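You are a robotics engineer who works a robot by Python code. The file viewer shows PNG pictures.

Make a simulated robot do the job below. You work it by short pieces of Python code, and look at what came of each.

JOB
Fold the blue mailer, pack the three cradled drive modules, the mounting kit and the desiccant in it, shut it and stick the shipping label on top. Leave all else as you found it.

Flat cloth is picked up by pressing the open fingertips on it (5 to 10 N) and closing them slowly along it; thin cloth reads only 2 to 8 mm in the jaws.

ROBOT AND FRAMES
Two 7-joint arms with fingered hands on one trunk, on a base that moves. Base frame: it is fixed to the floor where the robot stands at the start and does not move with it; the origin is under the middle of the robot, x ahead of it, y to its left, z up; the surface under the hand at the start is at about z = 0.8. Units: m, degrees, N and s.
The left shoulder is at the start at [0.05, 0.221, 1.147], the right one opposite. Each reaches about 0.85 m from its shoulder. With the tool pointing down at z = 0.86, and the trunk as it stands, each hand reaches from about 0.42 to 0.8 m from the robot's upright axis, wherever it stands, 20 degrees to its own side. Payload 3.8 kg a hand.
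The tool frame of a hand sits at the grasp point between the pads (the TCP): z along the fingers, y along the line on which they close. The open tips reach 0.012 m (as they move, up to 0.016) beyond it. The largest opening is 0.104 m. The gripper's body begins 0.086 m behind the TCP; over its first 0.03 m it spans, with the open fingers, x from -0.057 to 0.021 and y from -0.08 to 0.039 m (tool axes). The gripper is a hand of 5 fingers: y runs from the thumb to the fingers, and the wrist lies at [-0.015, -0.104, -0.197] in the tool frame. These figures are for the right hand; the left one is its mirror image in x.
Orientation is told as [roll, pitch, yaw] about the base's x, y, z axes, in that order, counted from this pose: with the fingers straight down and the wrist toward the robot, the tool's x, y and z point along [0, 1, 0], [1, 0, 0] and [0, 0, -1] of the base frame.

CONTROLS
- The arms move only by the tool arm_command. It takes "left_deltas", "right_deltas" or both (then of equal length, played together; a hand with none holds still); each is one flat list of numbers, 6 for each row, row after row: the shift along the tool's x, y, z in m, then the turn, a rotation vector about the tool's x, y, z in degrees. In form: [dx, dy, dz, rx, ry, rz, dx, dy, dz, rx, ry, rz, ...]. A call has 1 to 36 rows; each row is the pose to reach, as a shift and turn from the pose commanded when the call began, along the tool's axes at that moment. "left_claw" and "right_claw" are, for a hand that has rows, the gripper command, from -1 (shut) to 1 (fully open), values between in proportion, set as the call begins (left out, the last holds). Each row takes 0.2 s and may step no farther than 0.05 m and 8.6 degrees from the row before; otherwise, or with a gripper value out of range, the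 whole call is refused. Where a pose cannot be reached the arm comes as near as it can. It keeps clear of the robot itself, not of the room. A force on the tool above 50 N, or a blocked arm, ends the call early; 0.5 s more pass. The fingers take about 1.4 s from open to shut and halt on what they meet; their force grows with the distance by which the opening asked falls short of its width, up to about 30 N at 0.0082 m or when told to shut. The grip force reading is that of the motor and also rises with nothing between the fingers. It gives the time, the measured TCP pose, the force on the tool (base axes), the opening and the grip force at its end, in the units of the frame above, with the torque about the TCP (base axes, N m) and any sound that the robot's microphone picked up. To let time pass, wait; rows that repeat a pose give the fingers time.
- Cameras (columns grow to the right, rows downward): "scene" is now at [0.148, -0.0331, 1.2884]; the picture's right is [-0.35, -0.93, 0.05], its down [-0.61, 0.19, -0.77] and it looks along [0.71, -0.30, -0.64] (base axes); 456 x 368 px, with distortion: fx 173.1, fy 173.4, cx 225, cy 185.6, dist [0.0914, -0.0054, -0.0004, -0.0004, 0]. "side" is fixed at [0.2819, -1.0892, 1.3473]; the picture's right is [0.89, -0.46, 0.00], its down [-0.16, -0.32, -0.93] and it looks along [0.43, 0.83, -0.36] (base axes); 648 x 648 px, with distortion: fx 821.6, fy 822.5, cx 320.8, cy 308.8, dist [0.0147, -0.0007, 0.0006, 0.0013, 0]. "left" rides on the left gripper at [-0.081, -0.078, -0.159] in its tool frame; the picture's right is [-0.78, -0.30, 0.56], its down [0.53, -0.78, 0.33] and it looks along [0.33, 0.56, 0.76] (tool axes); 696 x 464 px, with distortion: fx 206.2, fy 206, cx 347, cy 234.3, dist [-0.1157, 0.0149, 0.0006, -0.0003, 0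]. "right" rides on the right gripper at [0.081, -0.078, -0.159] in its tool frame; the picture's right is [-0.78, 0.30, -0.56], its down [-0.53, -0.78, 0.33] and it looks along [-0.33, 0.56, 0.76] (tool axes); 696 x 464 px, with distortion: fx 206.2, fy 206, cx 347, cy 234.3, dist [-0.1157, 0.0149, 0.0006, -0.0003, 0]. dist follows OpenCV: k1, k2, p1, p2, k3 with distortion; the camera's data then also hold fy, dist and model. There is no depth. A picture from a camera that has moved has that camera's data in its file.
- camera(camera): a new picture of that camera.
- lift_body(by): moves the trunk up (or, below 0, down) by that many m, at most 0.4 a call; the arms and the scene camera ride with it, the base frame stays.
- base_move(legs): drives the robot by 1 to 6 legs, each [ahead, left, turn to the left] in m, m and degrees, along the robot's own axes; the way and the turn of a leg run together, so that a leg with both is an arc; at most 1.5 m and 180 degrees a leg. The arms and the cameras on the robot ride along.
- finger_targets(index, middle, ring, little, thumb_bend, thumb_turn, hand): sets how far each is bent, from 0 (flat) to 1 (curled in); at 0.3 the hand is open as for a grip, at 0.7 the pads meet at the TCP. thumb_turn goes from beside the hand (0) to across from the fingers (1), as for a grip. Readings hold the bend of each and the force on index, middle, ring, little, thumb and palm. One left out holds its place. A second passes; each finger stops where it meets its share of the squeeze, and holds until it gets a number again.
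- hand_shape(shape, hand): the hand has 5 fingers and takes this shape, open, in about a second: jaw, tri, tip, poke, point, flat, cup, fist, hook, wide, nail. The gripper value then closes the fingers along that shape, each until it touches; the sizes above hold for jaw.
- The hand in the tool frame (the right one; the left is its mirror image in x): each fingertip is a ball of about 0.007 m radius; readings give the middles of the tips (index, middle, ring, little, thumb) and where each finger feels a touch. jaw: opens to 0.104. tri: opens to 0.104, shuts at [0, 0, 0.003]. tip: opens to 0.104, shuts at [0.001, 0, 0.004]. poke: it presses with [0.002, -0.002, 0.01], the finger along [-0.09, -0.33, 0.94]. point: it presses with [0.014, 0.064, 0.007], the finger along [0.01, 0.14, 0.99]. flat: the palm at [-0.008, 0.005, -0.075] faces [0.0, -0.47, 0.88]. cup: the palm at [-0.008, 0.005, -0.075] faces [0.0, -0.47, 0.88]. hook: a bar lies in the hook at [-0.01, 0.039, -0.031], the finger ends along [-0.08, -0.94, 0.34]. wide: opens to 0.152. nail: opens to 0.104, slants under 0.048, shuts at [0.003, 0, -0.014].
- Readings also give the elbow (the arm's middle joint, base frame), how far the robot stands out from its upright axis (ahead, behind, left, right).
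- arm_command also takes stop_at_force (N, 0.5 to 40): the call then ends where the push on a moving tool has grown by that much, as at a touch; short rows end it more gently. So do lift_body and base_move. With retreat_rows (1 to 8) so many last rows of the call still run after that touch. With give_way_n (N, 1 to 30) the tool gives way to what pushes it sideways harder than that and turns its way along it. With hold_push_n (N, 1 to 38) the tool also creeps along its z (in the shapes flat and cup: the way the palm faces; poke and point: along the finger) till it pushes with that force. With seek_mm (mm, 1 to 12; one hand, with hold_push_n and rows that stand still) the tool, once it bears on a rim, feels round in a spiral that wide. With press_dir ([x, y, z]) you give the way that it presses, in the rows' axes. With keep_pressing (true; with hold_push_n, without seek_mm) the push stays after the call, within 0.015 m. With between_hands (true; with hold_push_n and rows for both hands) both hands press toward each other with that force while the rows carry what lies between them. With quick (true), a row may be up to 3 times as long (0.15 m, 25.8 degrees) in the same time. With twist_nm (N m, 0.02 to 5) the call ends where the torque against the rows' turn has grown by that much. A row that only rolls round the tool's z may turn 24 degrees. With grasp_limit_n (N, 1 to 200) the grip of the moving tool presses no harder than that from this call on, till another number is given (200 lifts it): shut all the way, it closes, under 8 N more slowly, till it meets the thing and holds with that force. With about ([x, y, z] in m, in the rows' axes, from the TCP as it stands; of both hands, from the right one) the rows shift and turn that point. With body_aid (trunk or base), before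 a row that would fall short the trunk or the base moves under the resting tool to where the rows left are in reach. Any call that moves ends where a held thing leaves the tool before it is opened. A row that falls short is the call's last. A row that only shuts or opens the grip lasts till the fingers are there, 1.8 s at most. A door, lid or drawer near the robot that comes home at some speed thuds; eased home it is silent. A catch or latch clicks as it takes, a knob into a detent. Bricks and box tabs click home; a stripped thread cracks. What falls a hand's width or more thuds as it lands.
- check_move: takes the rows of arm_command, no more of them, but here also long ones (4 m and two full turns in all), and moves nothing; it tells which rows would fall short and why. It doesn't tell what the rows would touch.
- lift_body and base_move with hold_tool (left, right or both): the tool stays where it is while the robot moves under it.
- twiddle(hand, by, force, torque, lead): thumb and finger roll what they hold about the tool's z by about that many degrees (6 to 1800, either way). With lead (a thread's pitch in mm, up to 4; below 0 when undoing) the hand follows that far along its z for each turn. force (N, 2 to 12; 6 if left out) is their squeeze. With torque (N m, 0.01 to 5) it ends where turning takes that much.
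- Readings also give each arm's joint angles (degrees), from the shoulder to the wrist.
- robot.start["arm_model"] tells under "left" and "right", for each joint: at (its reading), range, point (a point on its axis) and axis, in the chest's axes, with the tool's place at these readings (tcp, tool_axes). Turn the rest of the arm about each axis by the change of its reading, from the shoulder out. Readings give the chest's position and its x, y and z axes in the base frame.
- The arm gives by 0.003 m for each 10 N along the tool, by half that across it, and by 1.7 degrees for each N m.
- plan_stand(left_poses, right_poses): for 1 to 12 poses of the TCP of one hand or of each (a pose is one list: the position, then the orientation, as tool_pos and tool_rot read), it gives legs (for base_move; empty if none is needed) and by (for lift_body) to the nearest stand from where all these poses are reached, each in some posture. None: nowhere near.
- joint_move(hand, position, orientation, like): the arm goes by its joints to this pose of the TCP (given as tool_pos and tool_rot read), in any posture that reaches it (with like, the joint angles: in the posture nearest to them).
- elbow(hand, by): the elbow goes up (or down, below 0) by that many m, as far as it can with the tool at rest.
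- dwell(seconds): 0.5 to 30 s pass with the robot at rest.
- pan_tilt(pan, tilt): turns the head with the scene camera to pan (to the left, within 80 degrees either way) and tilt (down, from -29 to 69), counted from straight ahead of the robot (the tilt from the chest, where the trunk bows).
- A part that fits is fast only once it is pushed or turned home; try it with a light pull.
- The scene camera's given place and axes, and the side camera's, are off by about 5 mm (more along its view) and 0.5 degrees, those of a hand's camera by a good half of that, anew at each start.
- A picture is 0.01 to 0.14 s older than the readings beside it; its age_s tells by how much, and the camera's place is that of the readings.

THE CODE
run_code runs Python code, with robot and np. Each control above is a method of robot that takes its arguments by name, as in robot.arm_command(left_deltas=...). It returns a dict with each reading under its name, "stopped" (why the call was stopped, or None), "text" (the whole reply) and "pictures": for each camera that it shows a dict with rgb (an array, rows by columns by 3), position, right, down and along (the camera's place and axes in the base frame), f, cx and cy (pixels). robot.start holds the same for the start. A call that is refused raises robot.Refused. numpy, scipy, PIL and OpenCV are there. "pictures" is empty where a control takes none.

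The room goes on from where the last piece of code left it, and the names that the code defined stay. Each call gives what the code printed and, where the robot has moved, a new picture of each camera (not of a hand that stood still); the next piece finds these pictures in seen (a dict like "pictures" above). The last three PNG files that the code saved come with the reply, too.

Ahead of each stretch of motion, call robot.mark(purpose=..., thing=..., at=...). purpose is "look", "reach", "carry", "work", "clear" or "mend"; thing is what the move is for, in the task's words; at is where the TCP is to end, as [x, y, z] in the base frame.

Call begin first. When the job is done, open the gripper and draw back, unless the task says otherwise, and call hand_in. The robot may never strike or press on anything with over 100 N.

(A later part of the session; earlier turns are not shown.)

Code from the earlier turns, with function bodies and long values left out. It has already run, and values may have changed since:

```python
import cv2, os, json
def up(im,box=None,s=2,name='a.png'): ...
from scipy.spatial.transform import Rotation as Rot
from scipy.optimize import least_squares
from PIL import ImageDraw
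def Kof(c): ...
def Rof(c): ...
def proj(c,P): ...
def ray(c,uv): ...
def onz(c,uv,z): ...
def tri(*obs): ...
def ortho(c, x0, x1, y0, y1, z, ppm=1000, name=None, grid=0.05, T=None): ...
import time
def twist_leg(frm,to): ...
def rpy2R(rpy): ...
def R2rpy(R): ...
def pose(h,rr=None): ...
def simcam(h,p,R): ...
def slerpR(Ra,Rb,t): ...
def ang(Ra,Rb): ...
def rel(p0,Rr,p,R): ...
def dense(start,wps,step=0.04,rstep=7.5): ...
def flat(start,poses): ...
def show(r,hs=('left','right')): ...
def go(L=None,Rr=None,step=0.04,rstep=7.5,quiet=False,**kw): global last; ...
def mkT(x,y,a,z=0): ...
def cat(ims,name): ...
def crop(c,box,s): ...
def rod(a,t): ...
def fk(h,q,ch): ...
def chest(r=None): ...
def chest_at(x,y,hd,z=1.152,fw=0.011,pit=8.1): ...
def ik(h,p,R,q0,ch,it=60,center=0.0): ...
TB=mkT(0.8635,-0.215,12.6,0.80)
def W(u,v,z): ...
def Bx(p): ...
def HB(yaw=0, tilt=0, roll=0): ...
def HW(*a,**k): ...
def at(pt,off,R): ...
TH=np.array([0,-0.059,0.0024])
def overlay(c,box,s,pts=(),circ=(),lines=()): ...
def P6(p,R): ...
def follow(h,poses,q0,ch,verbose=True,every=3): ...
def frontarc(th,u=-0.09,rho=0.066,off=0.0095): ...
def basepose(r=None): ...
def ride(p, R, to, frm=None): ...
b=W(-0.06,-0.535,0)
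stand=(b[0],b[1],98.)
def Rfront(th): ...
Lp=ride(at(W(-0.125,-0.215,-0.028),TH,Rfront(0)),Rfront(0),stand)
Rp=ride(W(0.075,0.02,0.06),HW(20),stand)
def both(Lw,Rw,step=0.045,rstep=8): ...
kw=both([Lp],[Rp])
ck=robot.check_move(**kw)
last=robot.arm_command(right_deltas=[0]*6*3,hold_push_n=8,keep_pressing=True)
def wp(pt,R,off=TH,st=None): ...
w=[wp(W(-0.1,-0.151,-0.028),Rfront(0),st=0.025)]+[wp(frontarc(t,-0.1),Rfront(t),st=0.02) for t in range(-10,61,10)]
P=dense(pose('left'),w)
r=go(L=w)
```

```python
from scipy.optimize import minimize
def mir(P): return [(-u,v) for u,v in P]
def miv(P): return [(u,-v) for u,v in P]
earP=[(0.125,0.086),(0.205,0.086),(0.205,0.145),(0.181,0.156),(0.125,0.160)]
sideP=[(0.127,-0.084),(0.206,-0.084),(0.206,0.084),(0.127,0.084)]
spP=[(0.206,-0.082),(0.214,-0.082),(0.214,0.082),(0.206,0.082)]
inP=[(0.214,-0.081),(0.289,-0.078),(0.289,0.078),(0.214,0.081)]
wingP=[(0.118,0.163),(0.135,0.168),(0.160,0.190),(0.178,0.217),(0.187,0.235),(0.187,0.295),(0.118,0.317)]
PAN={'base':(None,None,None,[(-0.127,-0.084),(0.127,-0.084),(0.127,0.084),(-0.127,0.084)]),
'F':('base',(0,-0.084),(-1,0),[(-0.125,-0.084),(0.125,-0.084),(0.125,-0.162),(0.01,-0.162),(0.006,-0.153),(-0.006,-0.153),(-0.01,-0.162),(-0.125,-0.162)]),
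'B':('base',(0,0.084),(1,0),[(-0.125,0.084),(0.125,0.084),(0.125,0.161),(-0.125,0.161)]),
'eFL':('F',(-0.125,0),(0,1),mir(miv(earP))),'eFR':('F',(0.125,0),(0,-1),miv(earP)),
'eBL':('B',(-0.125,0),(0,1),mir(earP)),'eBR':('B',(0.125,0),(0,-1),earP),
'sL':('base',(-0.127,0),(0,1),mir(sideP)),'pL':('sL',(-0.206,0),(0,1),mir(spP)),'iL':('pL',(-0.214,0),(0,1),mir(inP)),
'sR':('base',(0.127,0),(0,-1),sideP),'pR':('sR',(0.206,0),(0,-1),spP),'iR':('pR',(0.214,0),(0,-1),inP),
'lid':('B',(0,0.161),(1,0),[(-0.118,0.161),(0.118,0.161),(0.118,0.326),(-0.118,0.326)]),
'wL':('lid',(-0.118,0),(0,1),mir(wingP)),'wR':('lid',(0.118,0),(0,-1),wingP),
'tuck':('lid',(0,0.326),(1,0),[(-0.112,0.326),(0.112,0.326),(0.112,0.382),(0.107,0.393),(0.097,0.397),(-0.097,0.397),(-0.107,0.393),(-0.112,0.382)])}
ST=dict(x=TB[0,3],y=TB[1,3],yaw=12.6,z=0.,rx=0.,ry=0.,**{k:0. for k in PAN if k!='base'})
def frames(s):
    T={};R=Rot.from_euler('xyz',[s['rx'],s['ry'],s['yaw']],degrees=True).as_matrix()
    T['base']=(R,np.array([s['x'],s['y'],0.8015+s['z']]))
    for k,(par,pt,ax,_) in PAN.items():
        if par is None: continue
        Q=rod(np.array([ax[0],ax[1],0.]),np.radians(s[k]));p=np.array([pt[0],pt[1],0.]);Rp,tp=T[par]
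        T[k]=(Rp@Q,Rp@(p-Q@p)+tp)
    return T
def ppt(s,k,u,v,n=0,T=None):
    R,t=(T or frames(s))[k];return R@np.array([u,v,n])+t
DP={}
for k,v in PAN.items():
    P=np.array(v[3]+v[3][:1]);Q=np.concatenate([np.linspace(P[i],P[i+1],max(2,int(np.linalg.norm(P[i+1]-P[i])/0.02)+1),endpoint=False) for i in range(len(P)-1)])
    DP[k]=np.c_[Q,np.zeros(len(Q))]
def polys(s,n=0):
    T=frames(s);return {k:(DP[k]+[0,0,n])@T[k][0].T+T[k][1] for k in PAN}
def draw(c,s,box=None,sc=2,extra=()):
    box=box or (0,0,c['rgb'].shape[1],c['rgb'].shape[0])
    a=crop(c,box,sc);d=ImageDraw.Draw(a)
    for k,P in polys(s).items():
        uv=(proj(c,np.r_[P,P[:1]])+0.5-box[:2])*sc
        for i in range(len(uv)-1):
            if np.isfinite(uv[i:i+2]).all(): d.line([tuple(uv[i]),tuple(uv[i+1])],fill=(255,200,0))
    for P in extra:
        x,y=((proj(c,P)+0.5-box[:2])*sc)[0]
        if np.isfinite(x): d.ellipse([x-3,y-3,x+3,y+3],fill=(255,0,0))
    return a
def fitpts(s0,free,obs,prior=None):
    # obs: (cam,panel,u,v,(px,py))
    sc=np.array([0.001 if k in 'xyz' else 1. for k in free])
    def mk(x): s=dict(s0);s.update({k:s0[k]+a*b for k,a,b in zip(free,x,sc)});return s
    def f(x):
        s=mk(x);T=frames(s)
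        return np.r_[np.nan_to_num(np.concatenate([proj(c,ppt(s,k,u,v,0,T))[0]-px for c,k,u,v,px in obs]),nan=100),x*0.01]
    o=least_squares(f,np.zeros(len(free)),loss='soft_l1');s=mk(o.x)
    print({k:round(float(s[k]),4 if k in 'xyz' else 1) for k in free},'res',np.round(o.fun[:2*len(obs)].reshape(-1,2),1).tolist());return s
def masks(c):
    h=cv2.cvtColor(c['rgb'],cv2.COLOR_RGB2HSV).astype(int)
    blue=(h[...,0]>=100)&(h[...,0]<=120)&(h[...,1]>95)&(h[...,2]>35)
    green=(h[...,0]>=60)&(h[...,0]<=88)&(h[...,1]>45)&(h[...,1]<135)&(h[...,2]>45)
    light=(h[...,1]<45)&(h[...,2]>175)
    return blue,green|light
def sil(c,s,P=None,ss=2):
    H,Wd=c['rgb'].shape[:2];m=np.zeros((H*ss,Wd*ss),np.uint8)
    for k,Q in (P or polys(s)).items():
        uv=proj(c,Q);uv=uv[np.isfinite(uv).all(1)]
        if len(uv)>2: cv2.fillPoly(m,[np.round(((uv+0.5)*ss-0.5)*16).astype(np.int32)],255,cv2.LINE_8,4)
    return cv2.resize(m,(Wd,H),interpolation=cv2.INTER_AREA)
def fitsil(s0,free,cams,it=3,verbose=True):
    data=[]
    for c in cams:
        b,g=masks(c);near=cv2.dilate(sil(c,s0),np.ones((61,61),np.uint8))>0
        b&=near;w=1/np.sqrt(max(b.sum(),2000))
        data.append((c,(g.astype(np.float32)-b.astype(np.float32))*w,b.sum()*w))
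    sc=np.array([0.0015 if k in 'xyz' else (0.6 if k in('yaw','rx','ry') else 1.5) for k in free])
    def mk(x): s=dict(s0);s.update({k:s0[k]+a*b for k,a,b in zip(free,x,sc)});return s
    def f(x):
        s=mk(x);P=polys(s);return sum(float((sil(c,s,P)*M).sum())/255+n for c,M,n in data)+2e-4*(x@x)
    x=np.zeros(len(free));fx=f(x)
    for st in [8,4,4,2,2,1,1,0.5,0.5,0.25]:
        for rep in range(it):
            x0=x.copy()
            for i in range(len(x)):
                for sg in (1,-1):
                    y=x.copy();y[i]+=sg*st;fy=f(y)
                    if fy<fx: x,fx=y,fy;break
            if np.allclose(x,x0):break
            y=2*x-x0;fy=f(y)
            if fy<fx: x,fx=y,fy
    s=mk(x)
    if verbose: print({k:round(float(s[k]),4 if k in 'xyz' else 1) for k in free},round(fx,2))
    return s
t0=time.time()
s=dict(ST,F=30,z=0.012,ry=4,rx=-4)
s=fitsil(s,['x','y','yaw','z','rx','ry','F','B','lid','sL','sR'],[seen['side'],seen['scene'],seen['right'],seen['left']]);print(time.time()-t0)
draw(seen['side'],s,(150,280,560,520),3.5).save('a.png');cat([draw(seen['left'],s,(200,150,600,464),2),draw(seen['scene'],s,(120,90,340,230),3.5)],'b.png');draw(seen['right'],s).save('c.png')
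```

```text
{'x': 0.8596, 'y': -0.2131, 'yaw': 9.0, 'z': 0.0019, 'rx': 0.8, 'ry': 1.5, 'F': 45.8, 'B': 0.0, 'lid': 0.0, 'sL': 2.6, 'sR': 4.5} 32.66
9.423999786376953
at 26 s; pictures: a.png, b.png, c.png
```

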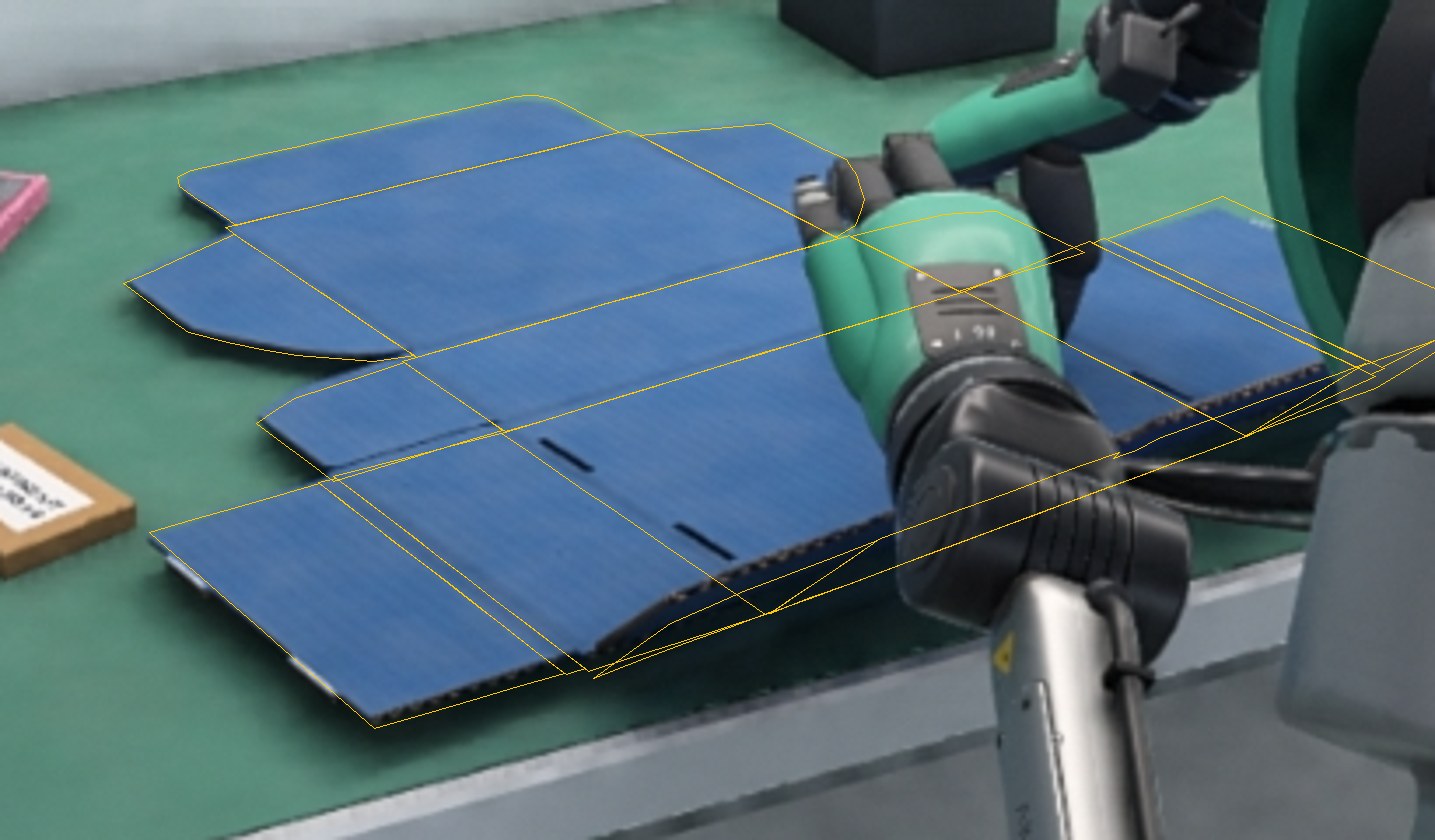

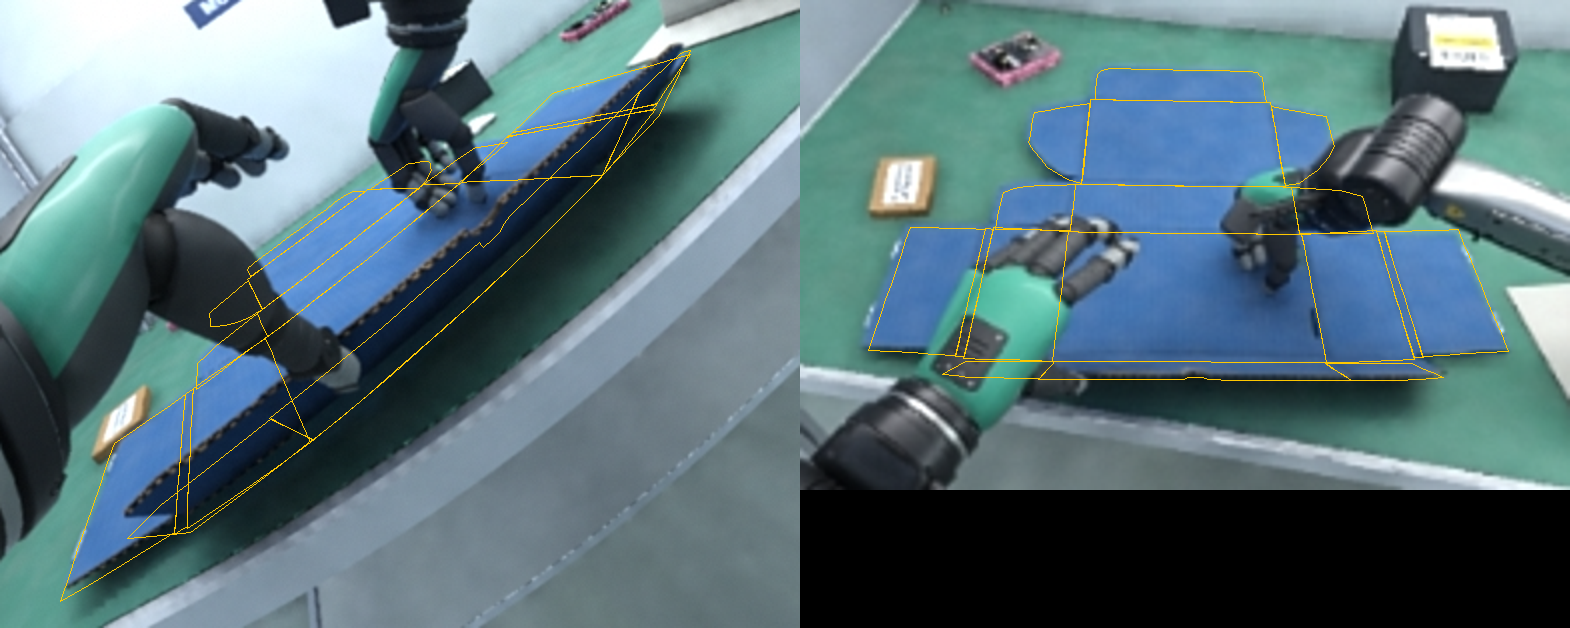

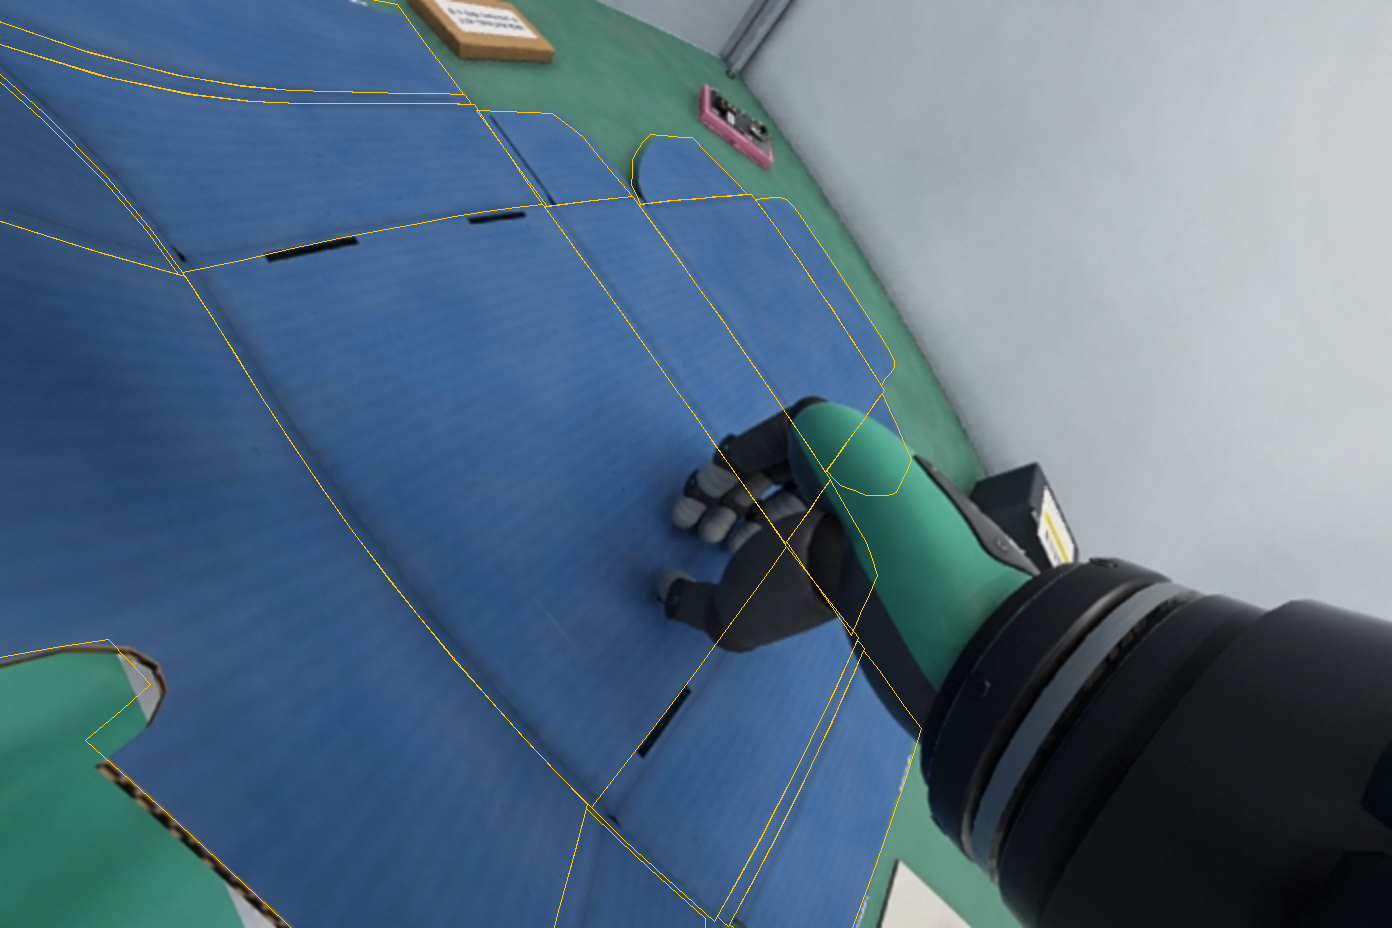

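```python
def pk(c,x0,y0,sc,L,dx=0): return [(c,k,u,v,np.array([x0+(px-dx)/sc-0.5,y0+py/sc-0.5])) for k,u,v,px,py in L]
obs=pk(seen['side'],150,280,3.5,[('iL',-0.289,-0.078,372,717),('iL',-0.289,0.078,150,532),('base',-0.122,0.062,542,441),('base',-0.122,0.027,593,469),('base',-0.122,-0.027,676,525),('wL',-0.187,0.295,130,281),('iR',0.289,0.078,1213,207),('wR',0.187,0.295,772,123),('eFL',-0.181,-0.156,668,598)])
obs+=pk(seen['right'],0,0,2,[('base',-0.122,-0.062,267,258),('base',-0.122,-0.027,357,241),('base',-0.122,0.027,470,220),('base',-0.122,0.062,525,215),('base',0.122,-0.062,640,754),('base',0.122,-0.027,688,688),('F',0.01,-0.162,100,765)])
obs+=pk(seen['left'],200,150,2,[('iL',-0.289,-0.078,66,588),('eFL',-0.205,-0.145,125,514),('eFR',0.181,-0.156,675,47)])
s=fitpts(s,['x','y','yaw','z','rx','ry','F','B','lid','sL','sR'],obs)
for k,u,v in [('iL',-0.289,-0.078),('iL',-0.289,0.078),('wL',-0.187,0.295),('eBL',-0.205,0.145),('base',-0.127,-0.084),('base',0.127,-0.084),('base',0.127,0.084),('base',-0.127,0.084),('tuck',0,0.397),('iR',0.289,0)]: print(k,Bx(ppt(s,k,u,v)))
print(Bx(last['left_tool_pos']+pose('left')[1]@np.array(last['left_touch'][4])))
print(TB[:3,:3].T@np.array(last['left_contact_force']))
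```

```text
{'x': 0.8626, 'y': -0.2085, 'yaw': 9.2, 'z': 0.0064, 'rx': -1.2, 'ry': 1.9, 'F': 41.3, 'B': -12.1, 'lid': 21.4, 'sL': 0.1, 'sR': 1.8} res [[1.8, -0.7], [0.9, 0.5], [0.8, -0.8], [1.1, 0.3], [1.7, -0.7], [-0.3, -0.3], [1.4, 0.1], [0.3, 0.4], [23.9, -8.6], [0.5, 0.3], [0.8, -0.3], [-0.3, 0.9], [0.5, -0.3], [-0.1, -0.7], [0.2, -1.2], [-0.4, -4.0], [-0.7, 1.0], [-0.0, 2.1], [1.0, -0.6]]
iL [-0.2914 -0.0501  0.0194]
iL [-0.2822  0.1056  0.016 ]
wL [-0.1676  0.3127  0.0135]
eBL [-0.1949  0.1659 -0.0011]
base [-0.1301 -0.0658  0.0139]
base [ 0.1233 -0.0809  0.0055]
base [0.1332 0.0867 0.0018]
base [-0.1202  0.1019  0.0103]
tuck [0.0255 0.4023 0.0216]
iR [ 0.29   -0.0067  0.0034]
[-0.1021 -0.1245  0.0651]
[-2.217  -3.5007 -1.9   ]
at 26 s; pictures: none, as the robot has not moved
```

```python
def setTB(s):
    global TB; TB=mkT(s['x'],s['y'],s['yaw'],0.8)
setTB(s)
robot.mark(purpose="work",thing="front wall of the blue mailer",at=list(wp(frontarc(112,-0.11),HW(-32,42))[0]))
last=robot.arm_command(right_deltas=[0]*6*4,hold_push_n=18,keep_pressing=True);show(last)
def tip(h,i=4,r=None):
    r=r or last;p,R=pose(h,r);return p+R@np.array(r[h+'_fingertips'][i])
tb=Bx(tip('left'));print(tb)
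def Rfront(th): return HW(-32,50-(th-55)*0.13)
th0=np.degrees(np.arctan2(tb[2]-0.0015,-(tb[1]+0.084)))+8;print(th0)
w=[wp(frontarc(t,tb[0],rho=0.067),Rfront(t),st=0.02) for t in (65,75,85,95,105,113)]
r=go(L=w);show(r,['right']);print(r.get('left_touch'),r.get('right_touch'))
```

```text
t 26.9 stopped: None  []
  left [0.8074, -0.3304, 0.9004] [-0.1, -49.9, 67.7] F [-0.3, -2.6, -1.8] open 0.1009 ff [0.0, 0.0, 0.1, 0.0, 2.9, 0.0] q [-10.4, 31.8, -21.7, 135.8, -2.1, -18.6, 22.4]
  right [0.9315, -0.1861, 0.8147] [-0.1, -0.4, 122.4] F [0.3, 2.1, 14.6] open 0.0225 ff [3.5, 0.4, 0.1, 0.0, 11.1, 0.0] q [62.0, 41.3, -66.9, 99.3, -135.8, 59.3, -146.9]
[-0.0921 -0.1437  0.0545]
49.61051479775512
t 28.8 stopped: None  []
  left [0.7992, -0.253, 0.9133] [-0.1, -42.6, 67.3] F [0.8, -3.6, 1.2] open 0.098 ff [0.0, 0.0, 0.0, 0.1, 2.8, 0.0] q [14.4, 34.6, -28.6, 125.5, 12.0, -32.2, 22.5]
t 28.8 stopped: None  []
  right [0.9319, -0.1873, 0.8141] [0.1, -0.9, 122.4] F [-0.1, 1.6, 19.3] open 0.0204 ff [7.3, 2.2, 0.1, 0.0, 8.6, 0.1] q [61.6, 41.4, -66.9, 99.2, -136.3, 58.3, -146.6]
[None, None, None, None, [0.0021, -0.0517, 0.0072]] [[0.0088, 0.0123, 0.0096], [-0.0079, 0.0111, 0.0094], None, None, [0.0044, -0.0117, 0.01]]
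at 29 s; pictures: scene, right, left, side
```

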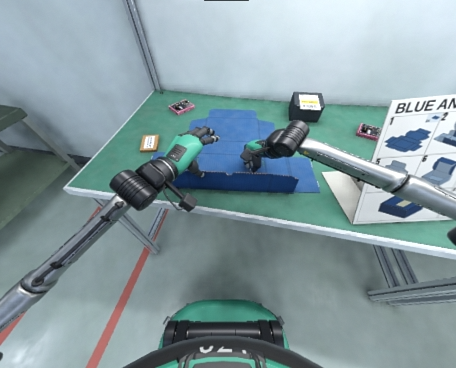

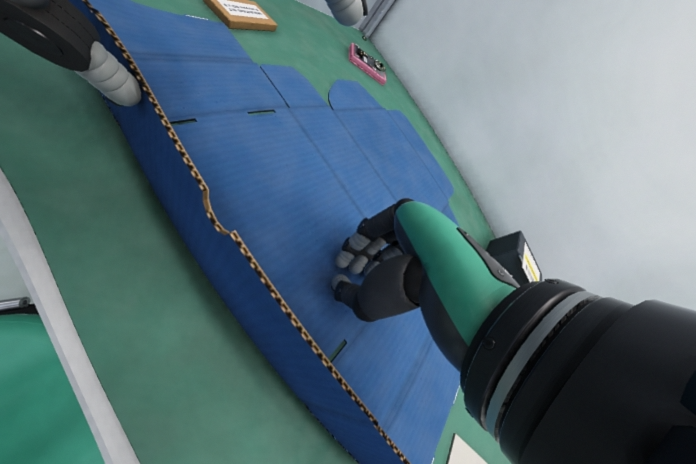

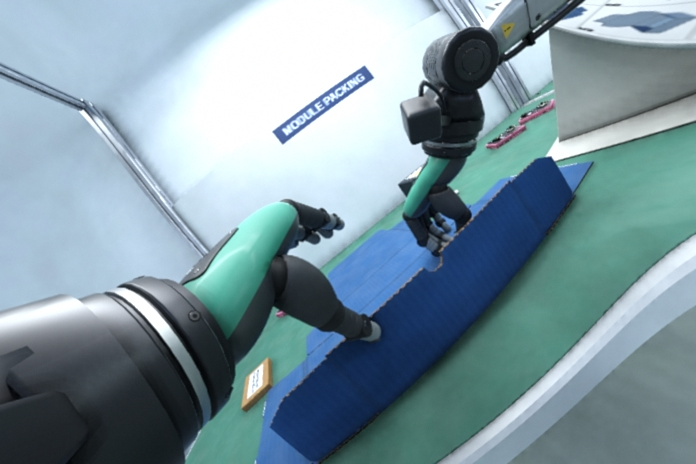

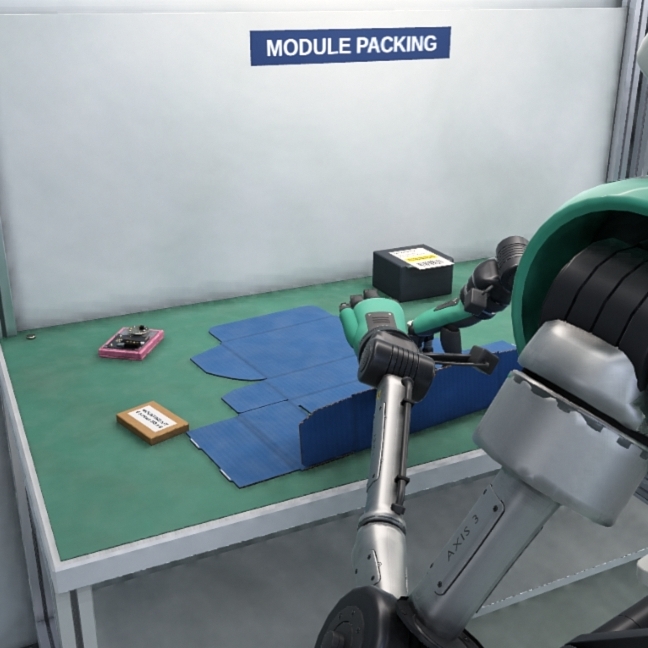

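```python
s=dict(ST,x=s['x'],y=s['y'],yaw=7,F=100)
s=fitsil(s,['x','y','yaw','F'],[seen['side'],seen['scene'],seen['right'],seen['left']])
draw(seen['side'],s,(150,280,560,520),3.5).save('a.png');cat([draw(seen['left'],s,(200,130,620,464),2),draw(seen['scene'],s,(120,90,340,230),3.5)],'b.png');draw(seen['right'],s).save('c.png')
setTB(s);print(Bx(tip('left')),Bx(last['right_tool_pos']))
```

```text
{'x': 0.8581, 'y': -0.2003, 'yaw': 5.2, 'F': 100.0} 32.73
[-0.0805 -0.0824  0.0732] [0.0747 0.0063 0.0141]
at 29 s; pictures: a.png, b.png, c.png
```

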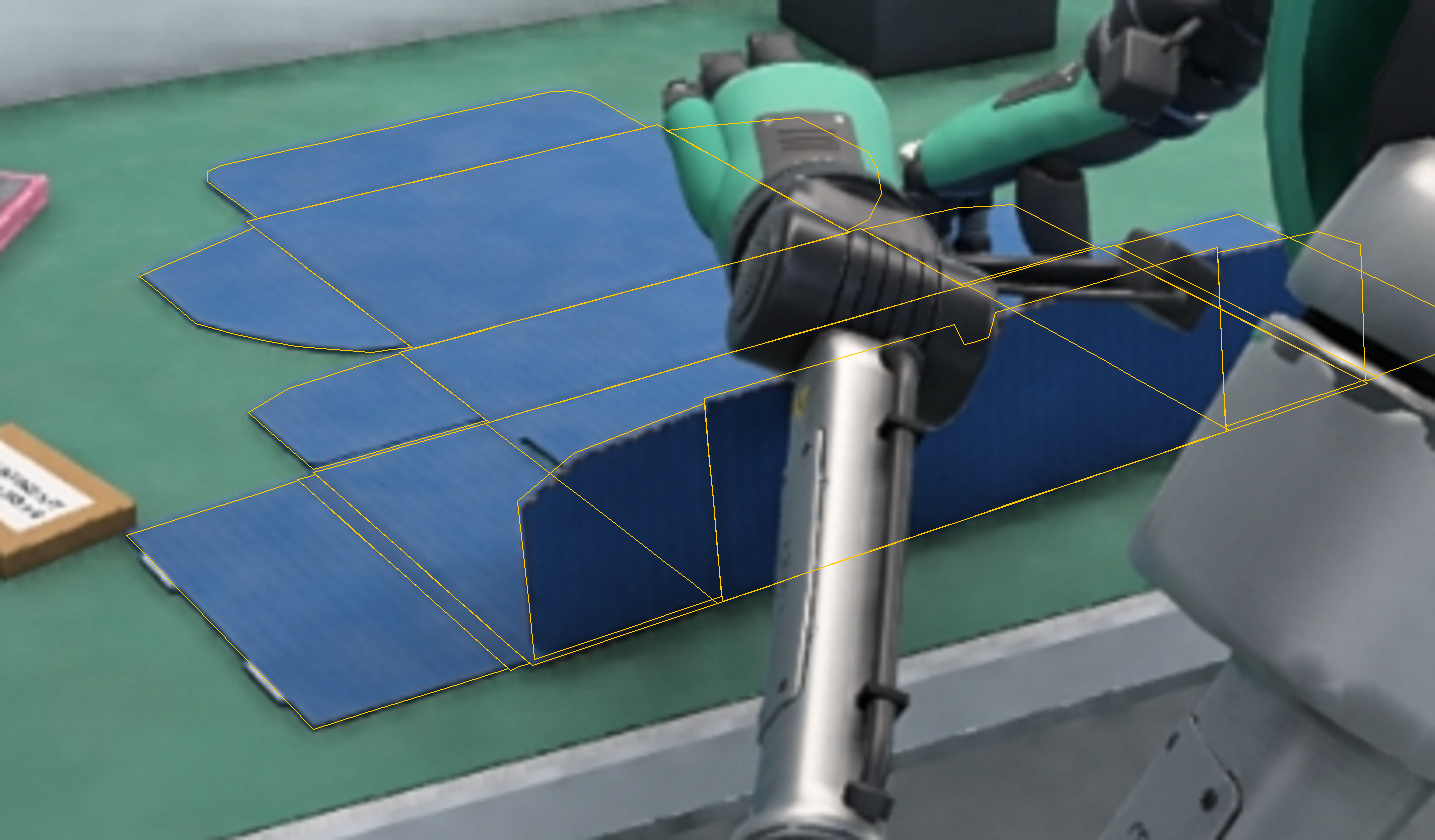

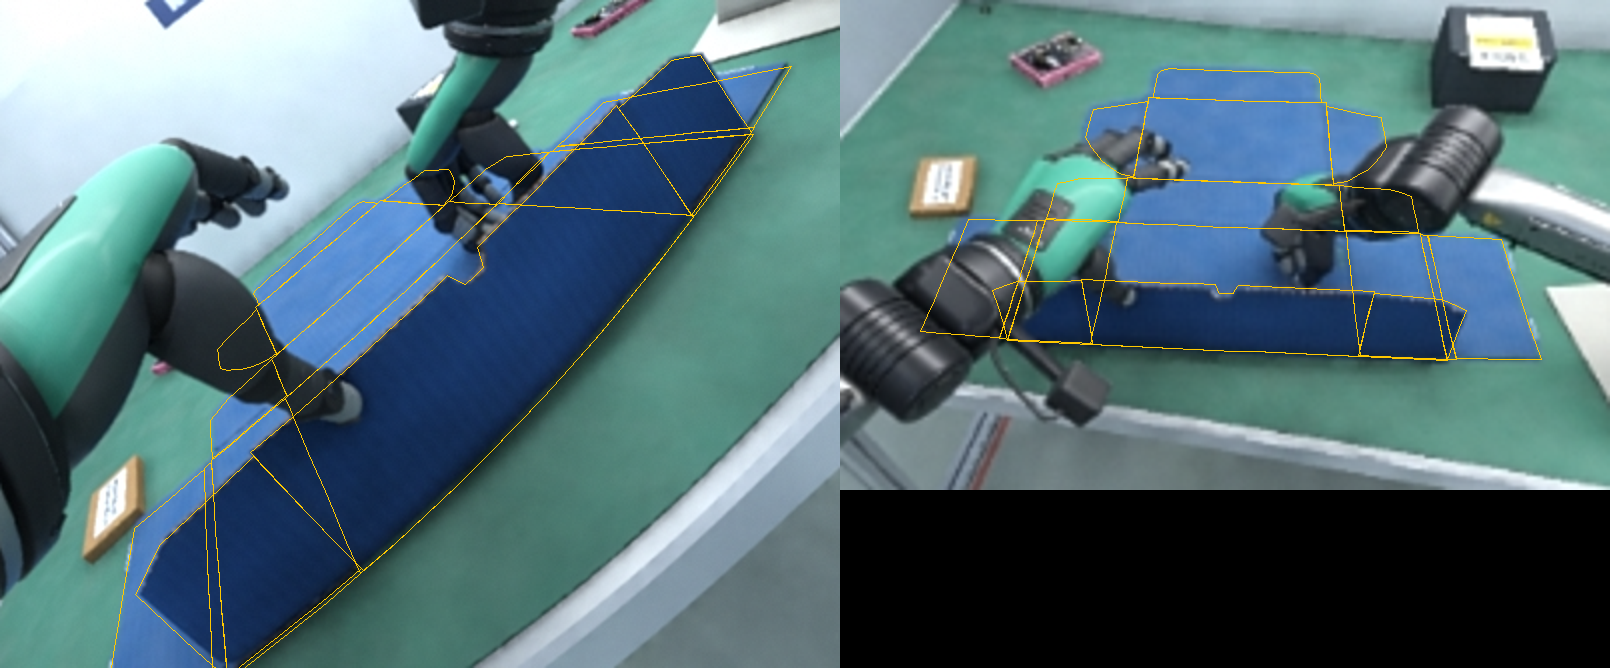

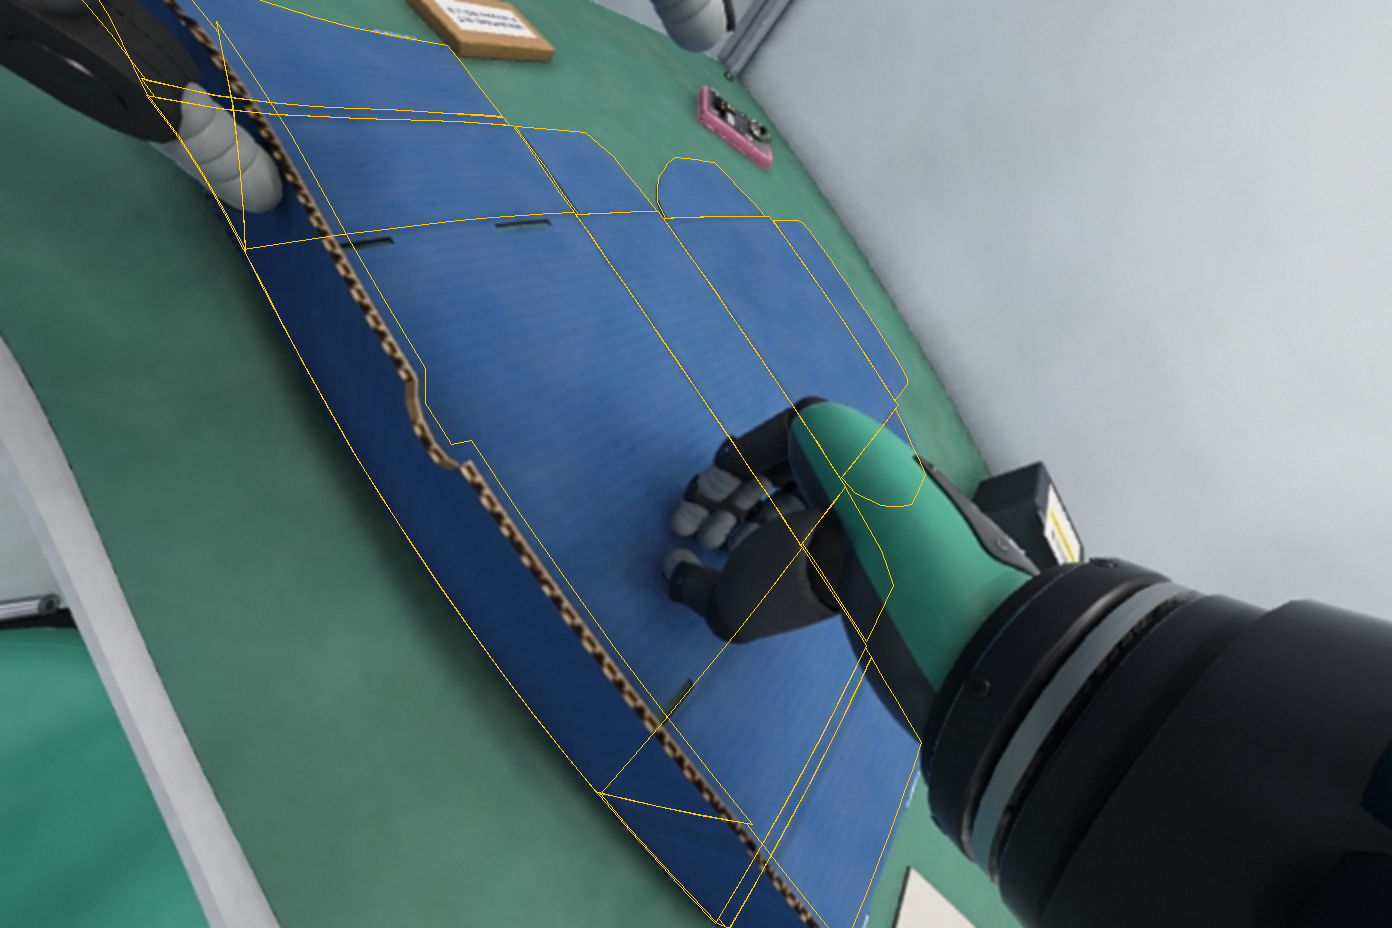

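```python
tb=Bx(tip('left'));Rl=pose('left')[1]
robot.mark(purpose="work",thing="front wall of the blue mailer",at=list(wp(frontarc(124,tb[0],rho=0.062),Rl)[0]))
w=[wp(frontarc(t,tb[0],rho=rh),Rl,st=0.012) for t,rh in ((110,0.066),(118,0.064),(125,0.062))]
r=go(L=w);show(r,['right']);print(r.get('left_touch'),r.get('right_touch'),Bx(tip('left')))
pics1={k:robot.camera(camera=k)['pictures'][k] for k in ('side','right','left','scene')}
s=fitsil(dict(s,F=115),['x','y','yaw','F'],list(pics1.values()))
draw(pics1['right'],s).save('c.png');draw(pics1['side'],s,(150,280,560,520),3.5).save('a.png')
```

```text
t 30.0 stopped: None  []
  left [0.7986, -0.2234, 0.8995] [-0.1, -42.6, 67.3] F [-0.1, -3.0, 3.1] open 0.0983 ff [0.1, 0.0, 0.0, 0.0, 4.4, 0.0] q [19.1, 32.7, -31.0, 118.3, 13.6, -29.6, 21.1]
t 30.0 stopped: None  []
  right [0.9319, -0.1873, 0.8141] [0.1, -0.9, 122.4] F [0.5, 1.5, 17.5] open 0.0204 ff [7.2, 2.4, 0.1, 0.1, 8.5, 0.0] q [61.6, 41.4, -66.9, 99.2, -136.3, 58.3, -146.6]
[None, None, None, None, [0.0023, -0.0588, 0.0069]] [[0.0089, 0.0135, 0.0102], [-0.0077, 0.0119, 0.01], None, None, [0.0046, -0.0113, 0.0093]] [-0.0816 -0.0555  0.0578]
{'x': 0.8585, 'y': -0.2003, 'yaw': 5.5, 'F': 123.6} 30.65
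at 30 s; pictures: scene, left, side, c.png, a.png
```

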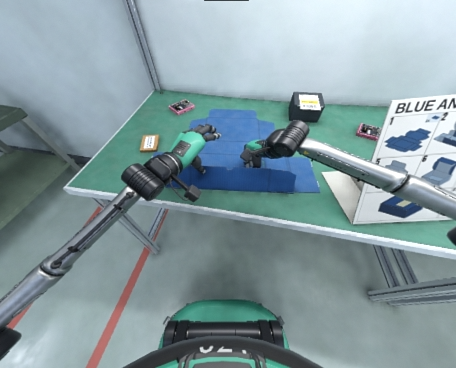

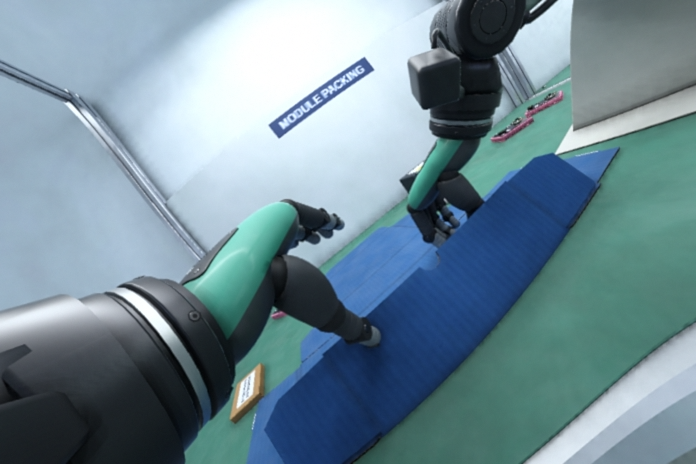

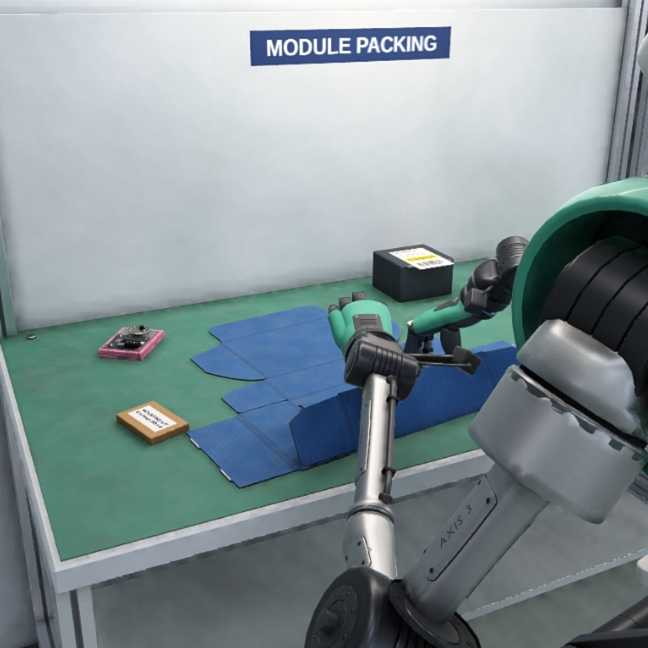

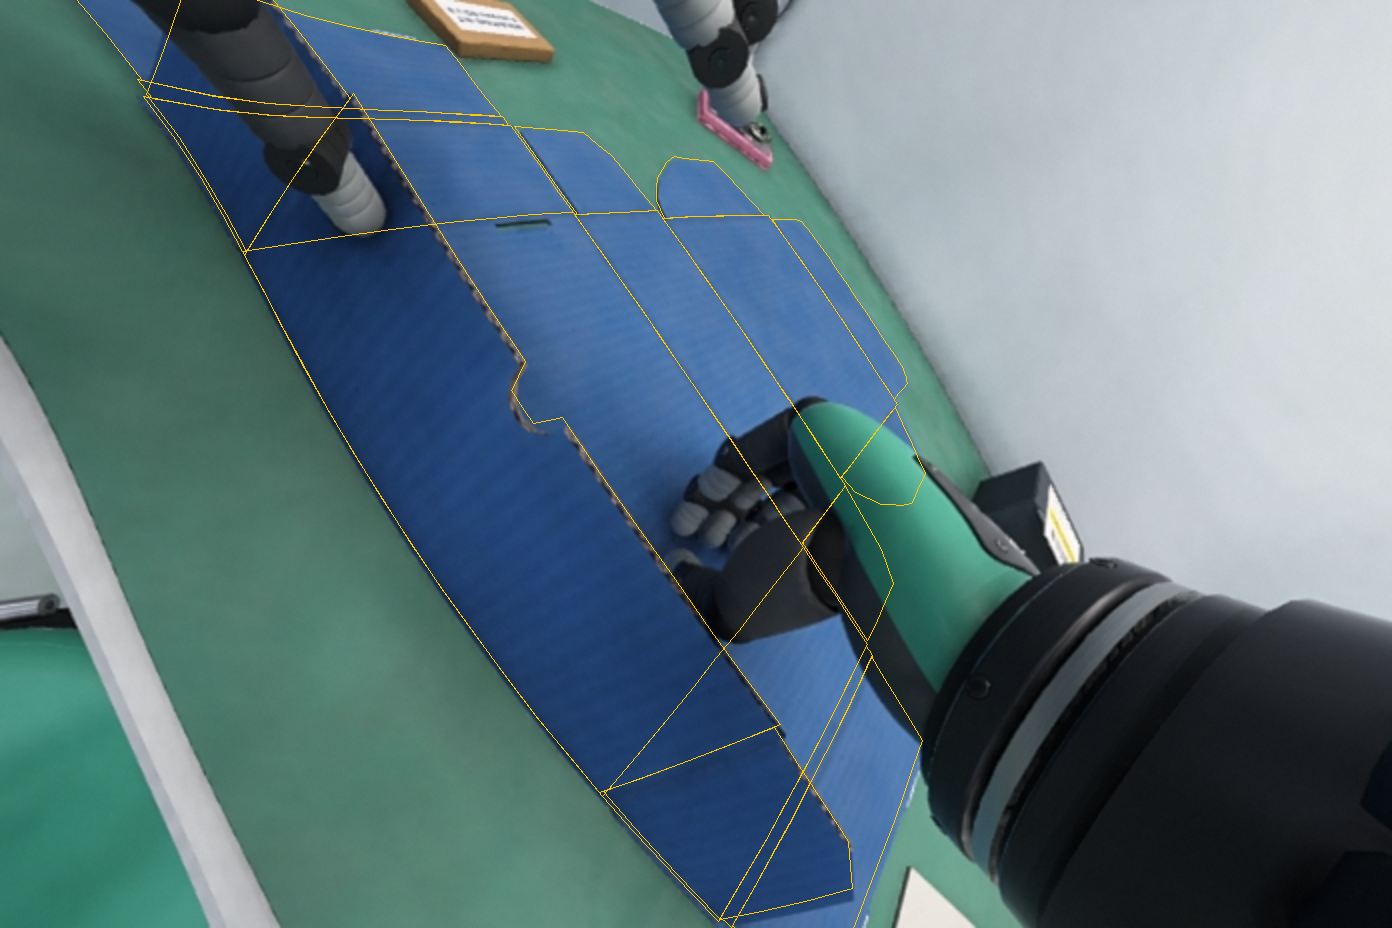

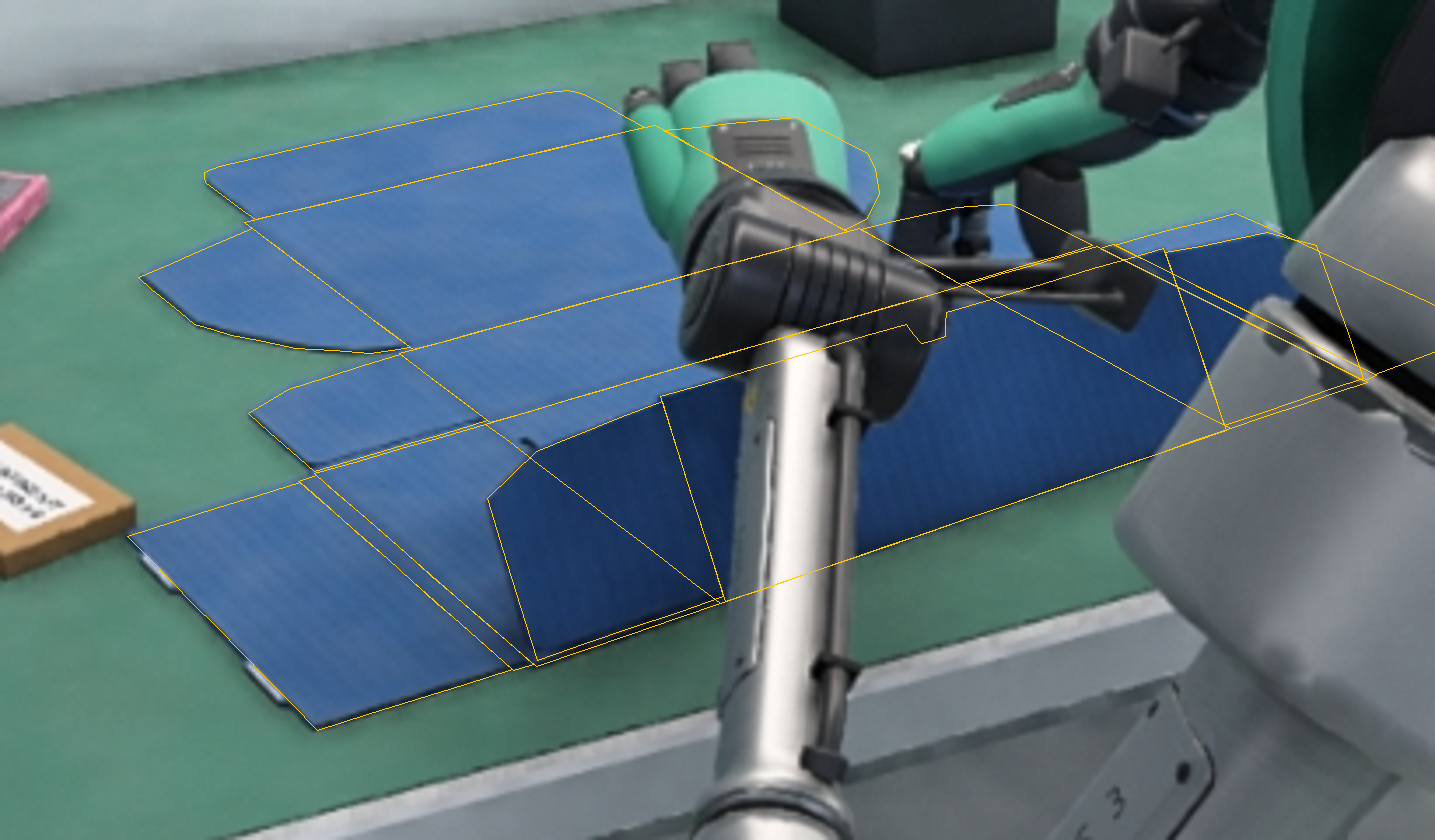

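```python
def pics(*ks): return [robot.camera(camera=k)['pictures'][k] for k in (ks or ('side','right','left','scene'))]
setTB(s)
w=[wp(frontarc(t,-0.083,rho=rh),Rl,st=0.02) for t,rh in ((110,0.064),(92,0.066),(72,0.068))]
robot.mark(purpose="clear",thing="front wall of the blue mailer",at=list(w[-1][0]))
r=go(L=w);print(r.get('left_touch'),Bx(tip('left')))
pp=pics()
s=fitsil(dict(s,F=90),['x','y','yaw','F'],pp)
draw(pp[1],s).save('c.png')
```

```text
t 31.5 stopped: None  []
  left [0.8025, -0.2824, 0.9016] [0.3, -42.9, 67.2] F [0.5, -0.3, -0.4] open 0.0983 ff [0.0, 0.1, 0.0, 0.1, 0.0, 0.1] q [7.1, 35.6, -27.5, 130.1, 6.6, -30.7, 24.6]
None [-0.084  -0.1139  0.0597]
{'x': 0.8589, 'y': -0.1984, 'yaw': 5.5, 'F': 78.0} 33.9
at 31 s; pictures: scene, left, side, c.png
```

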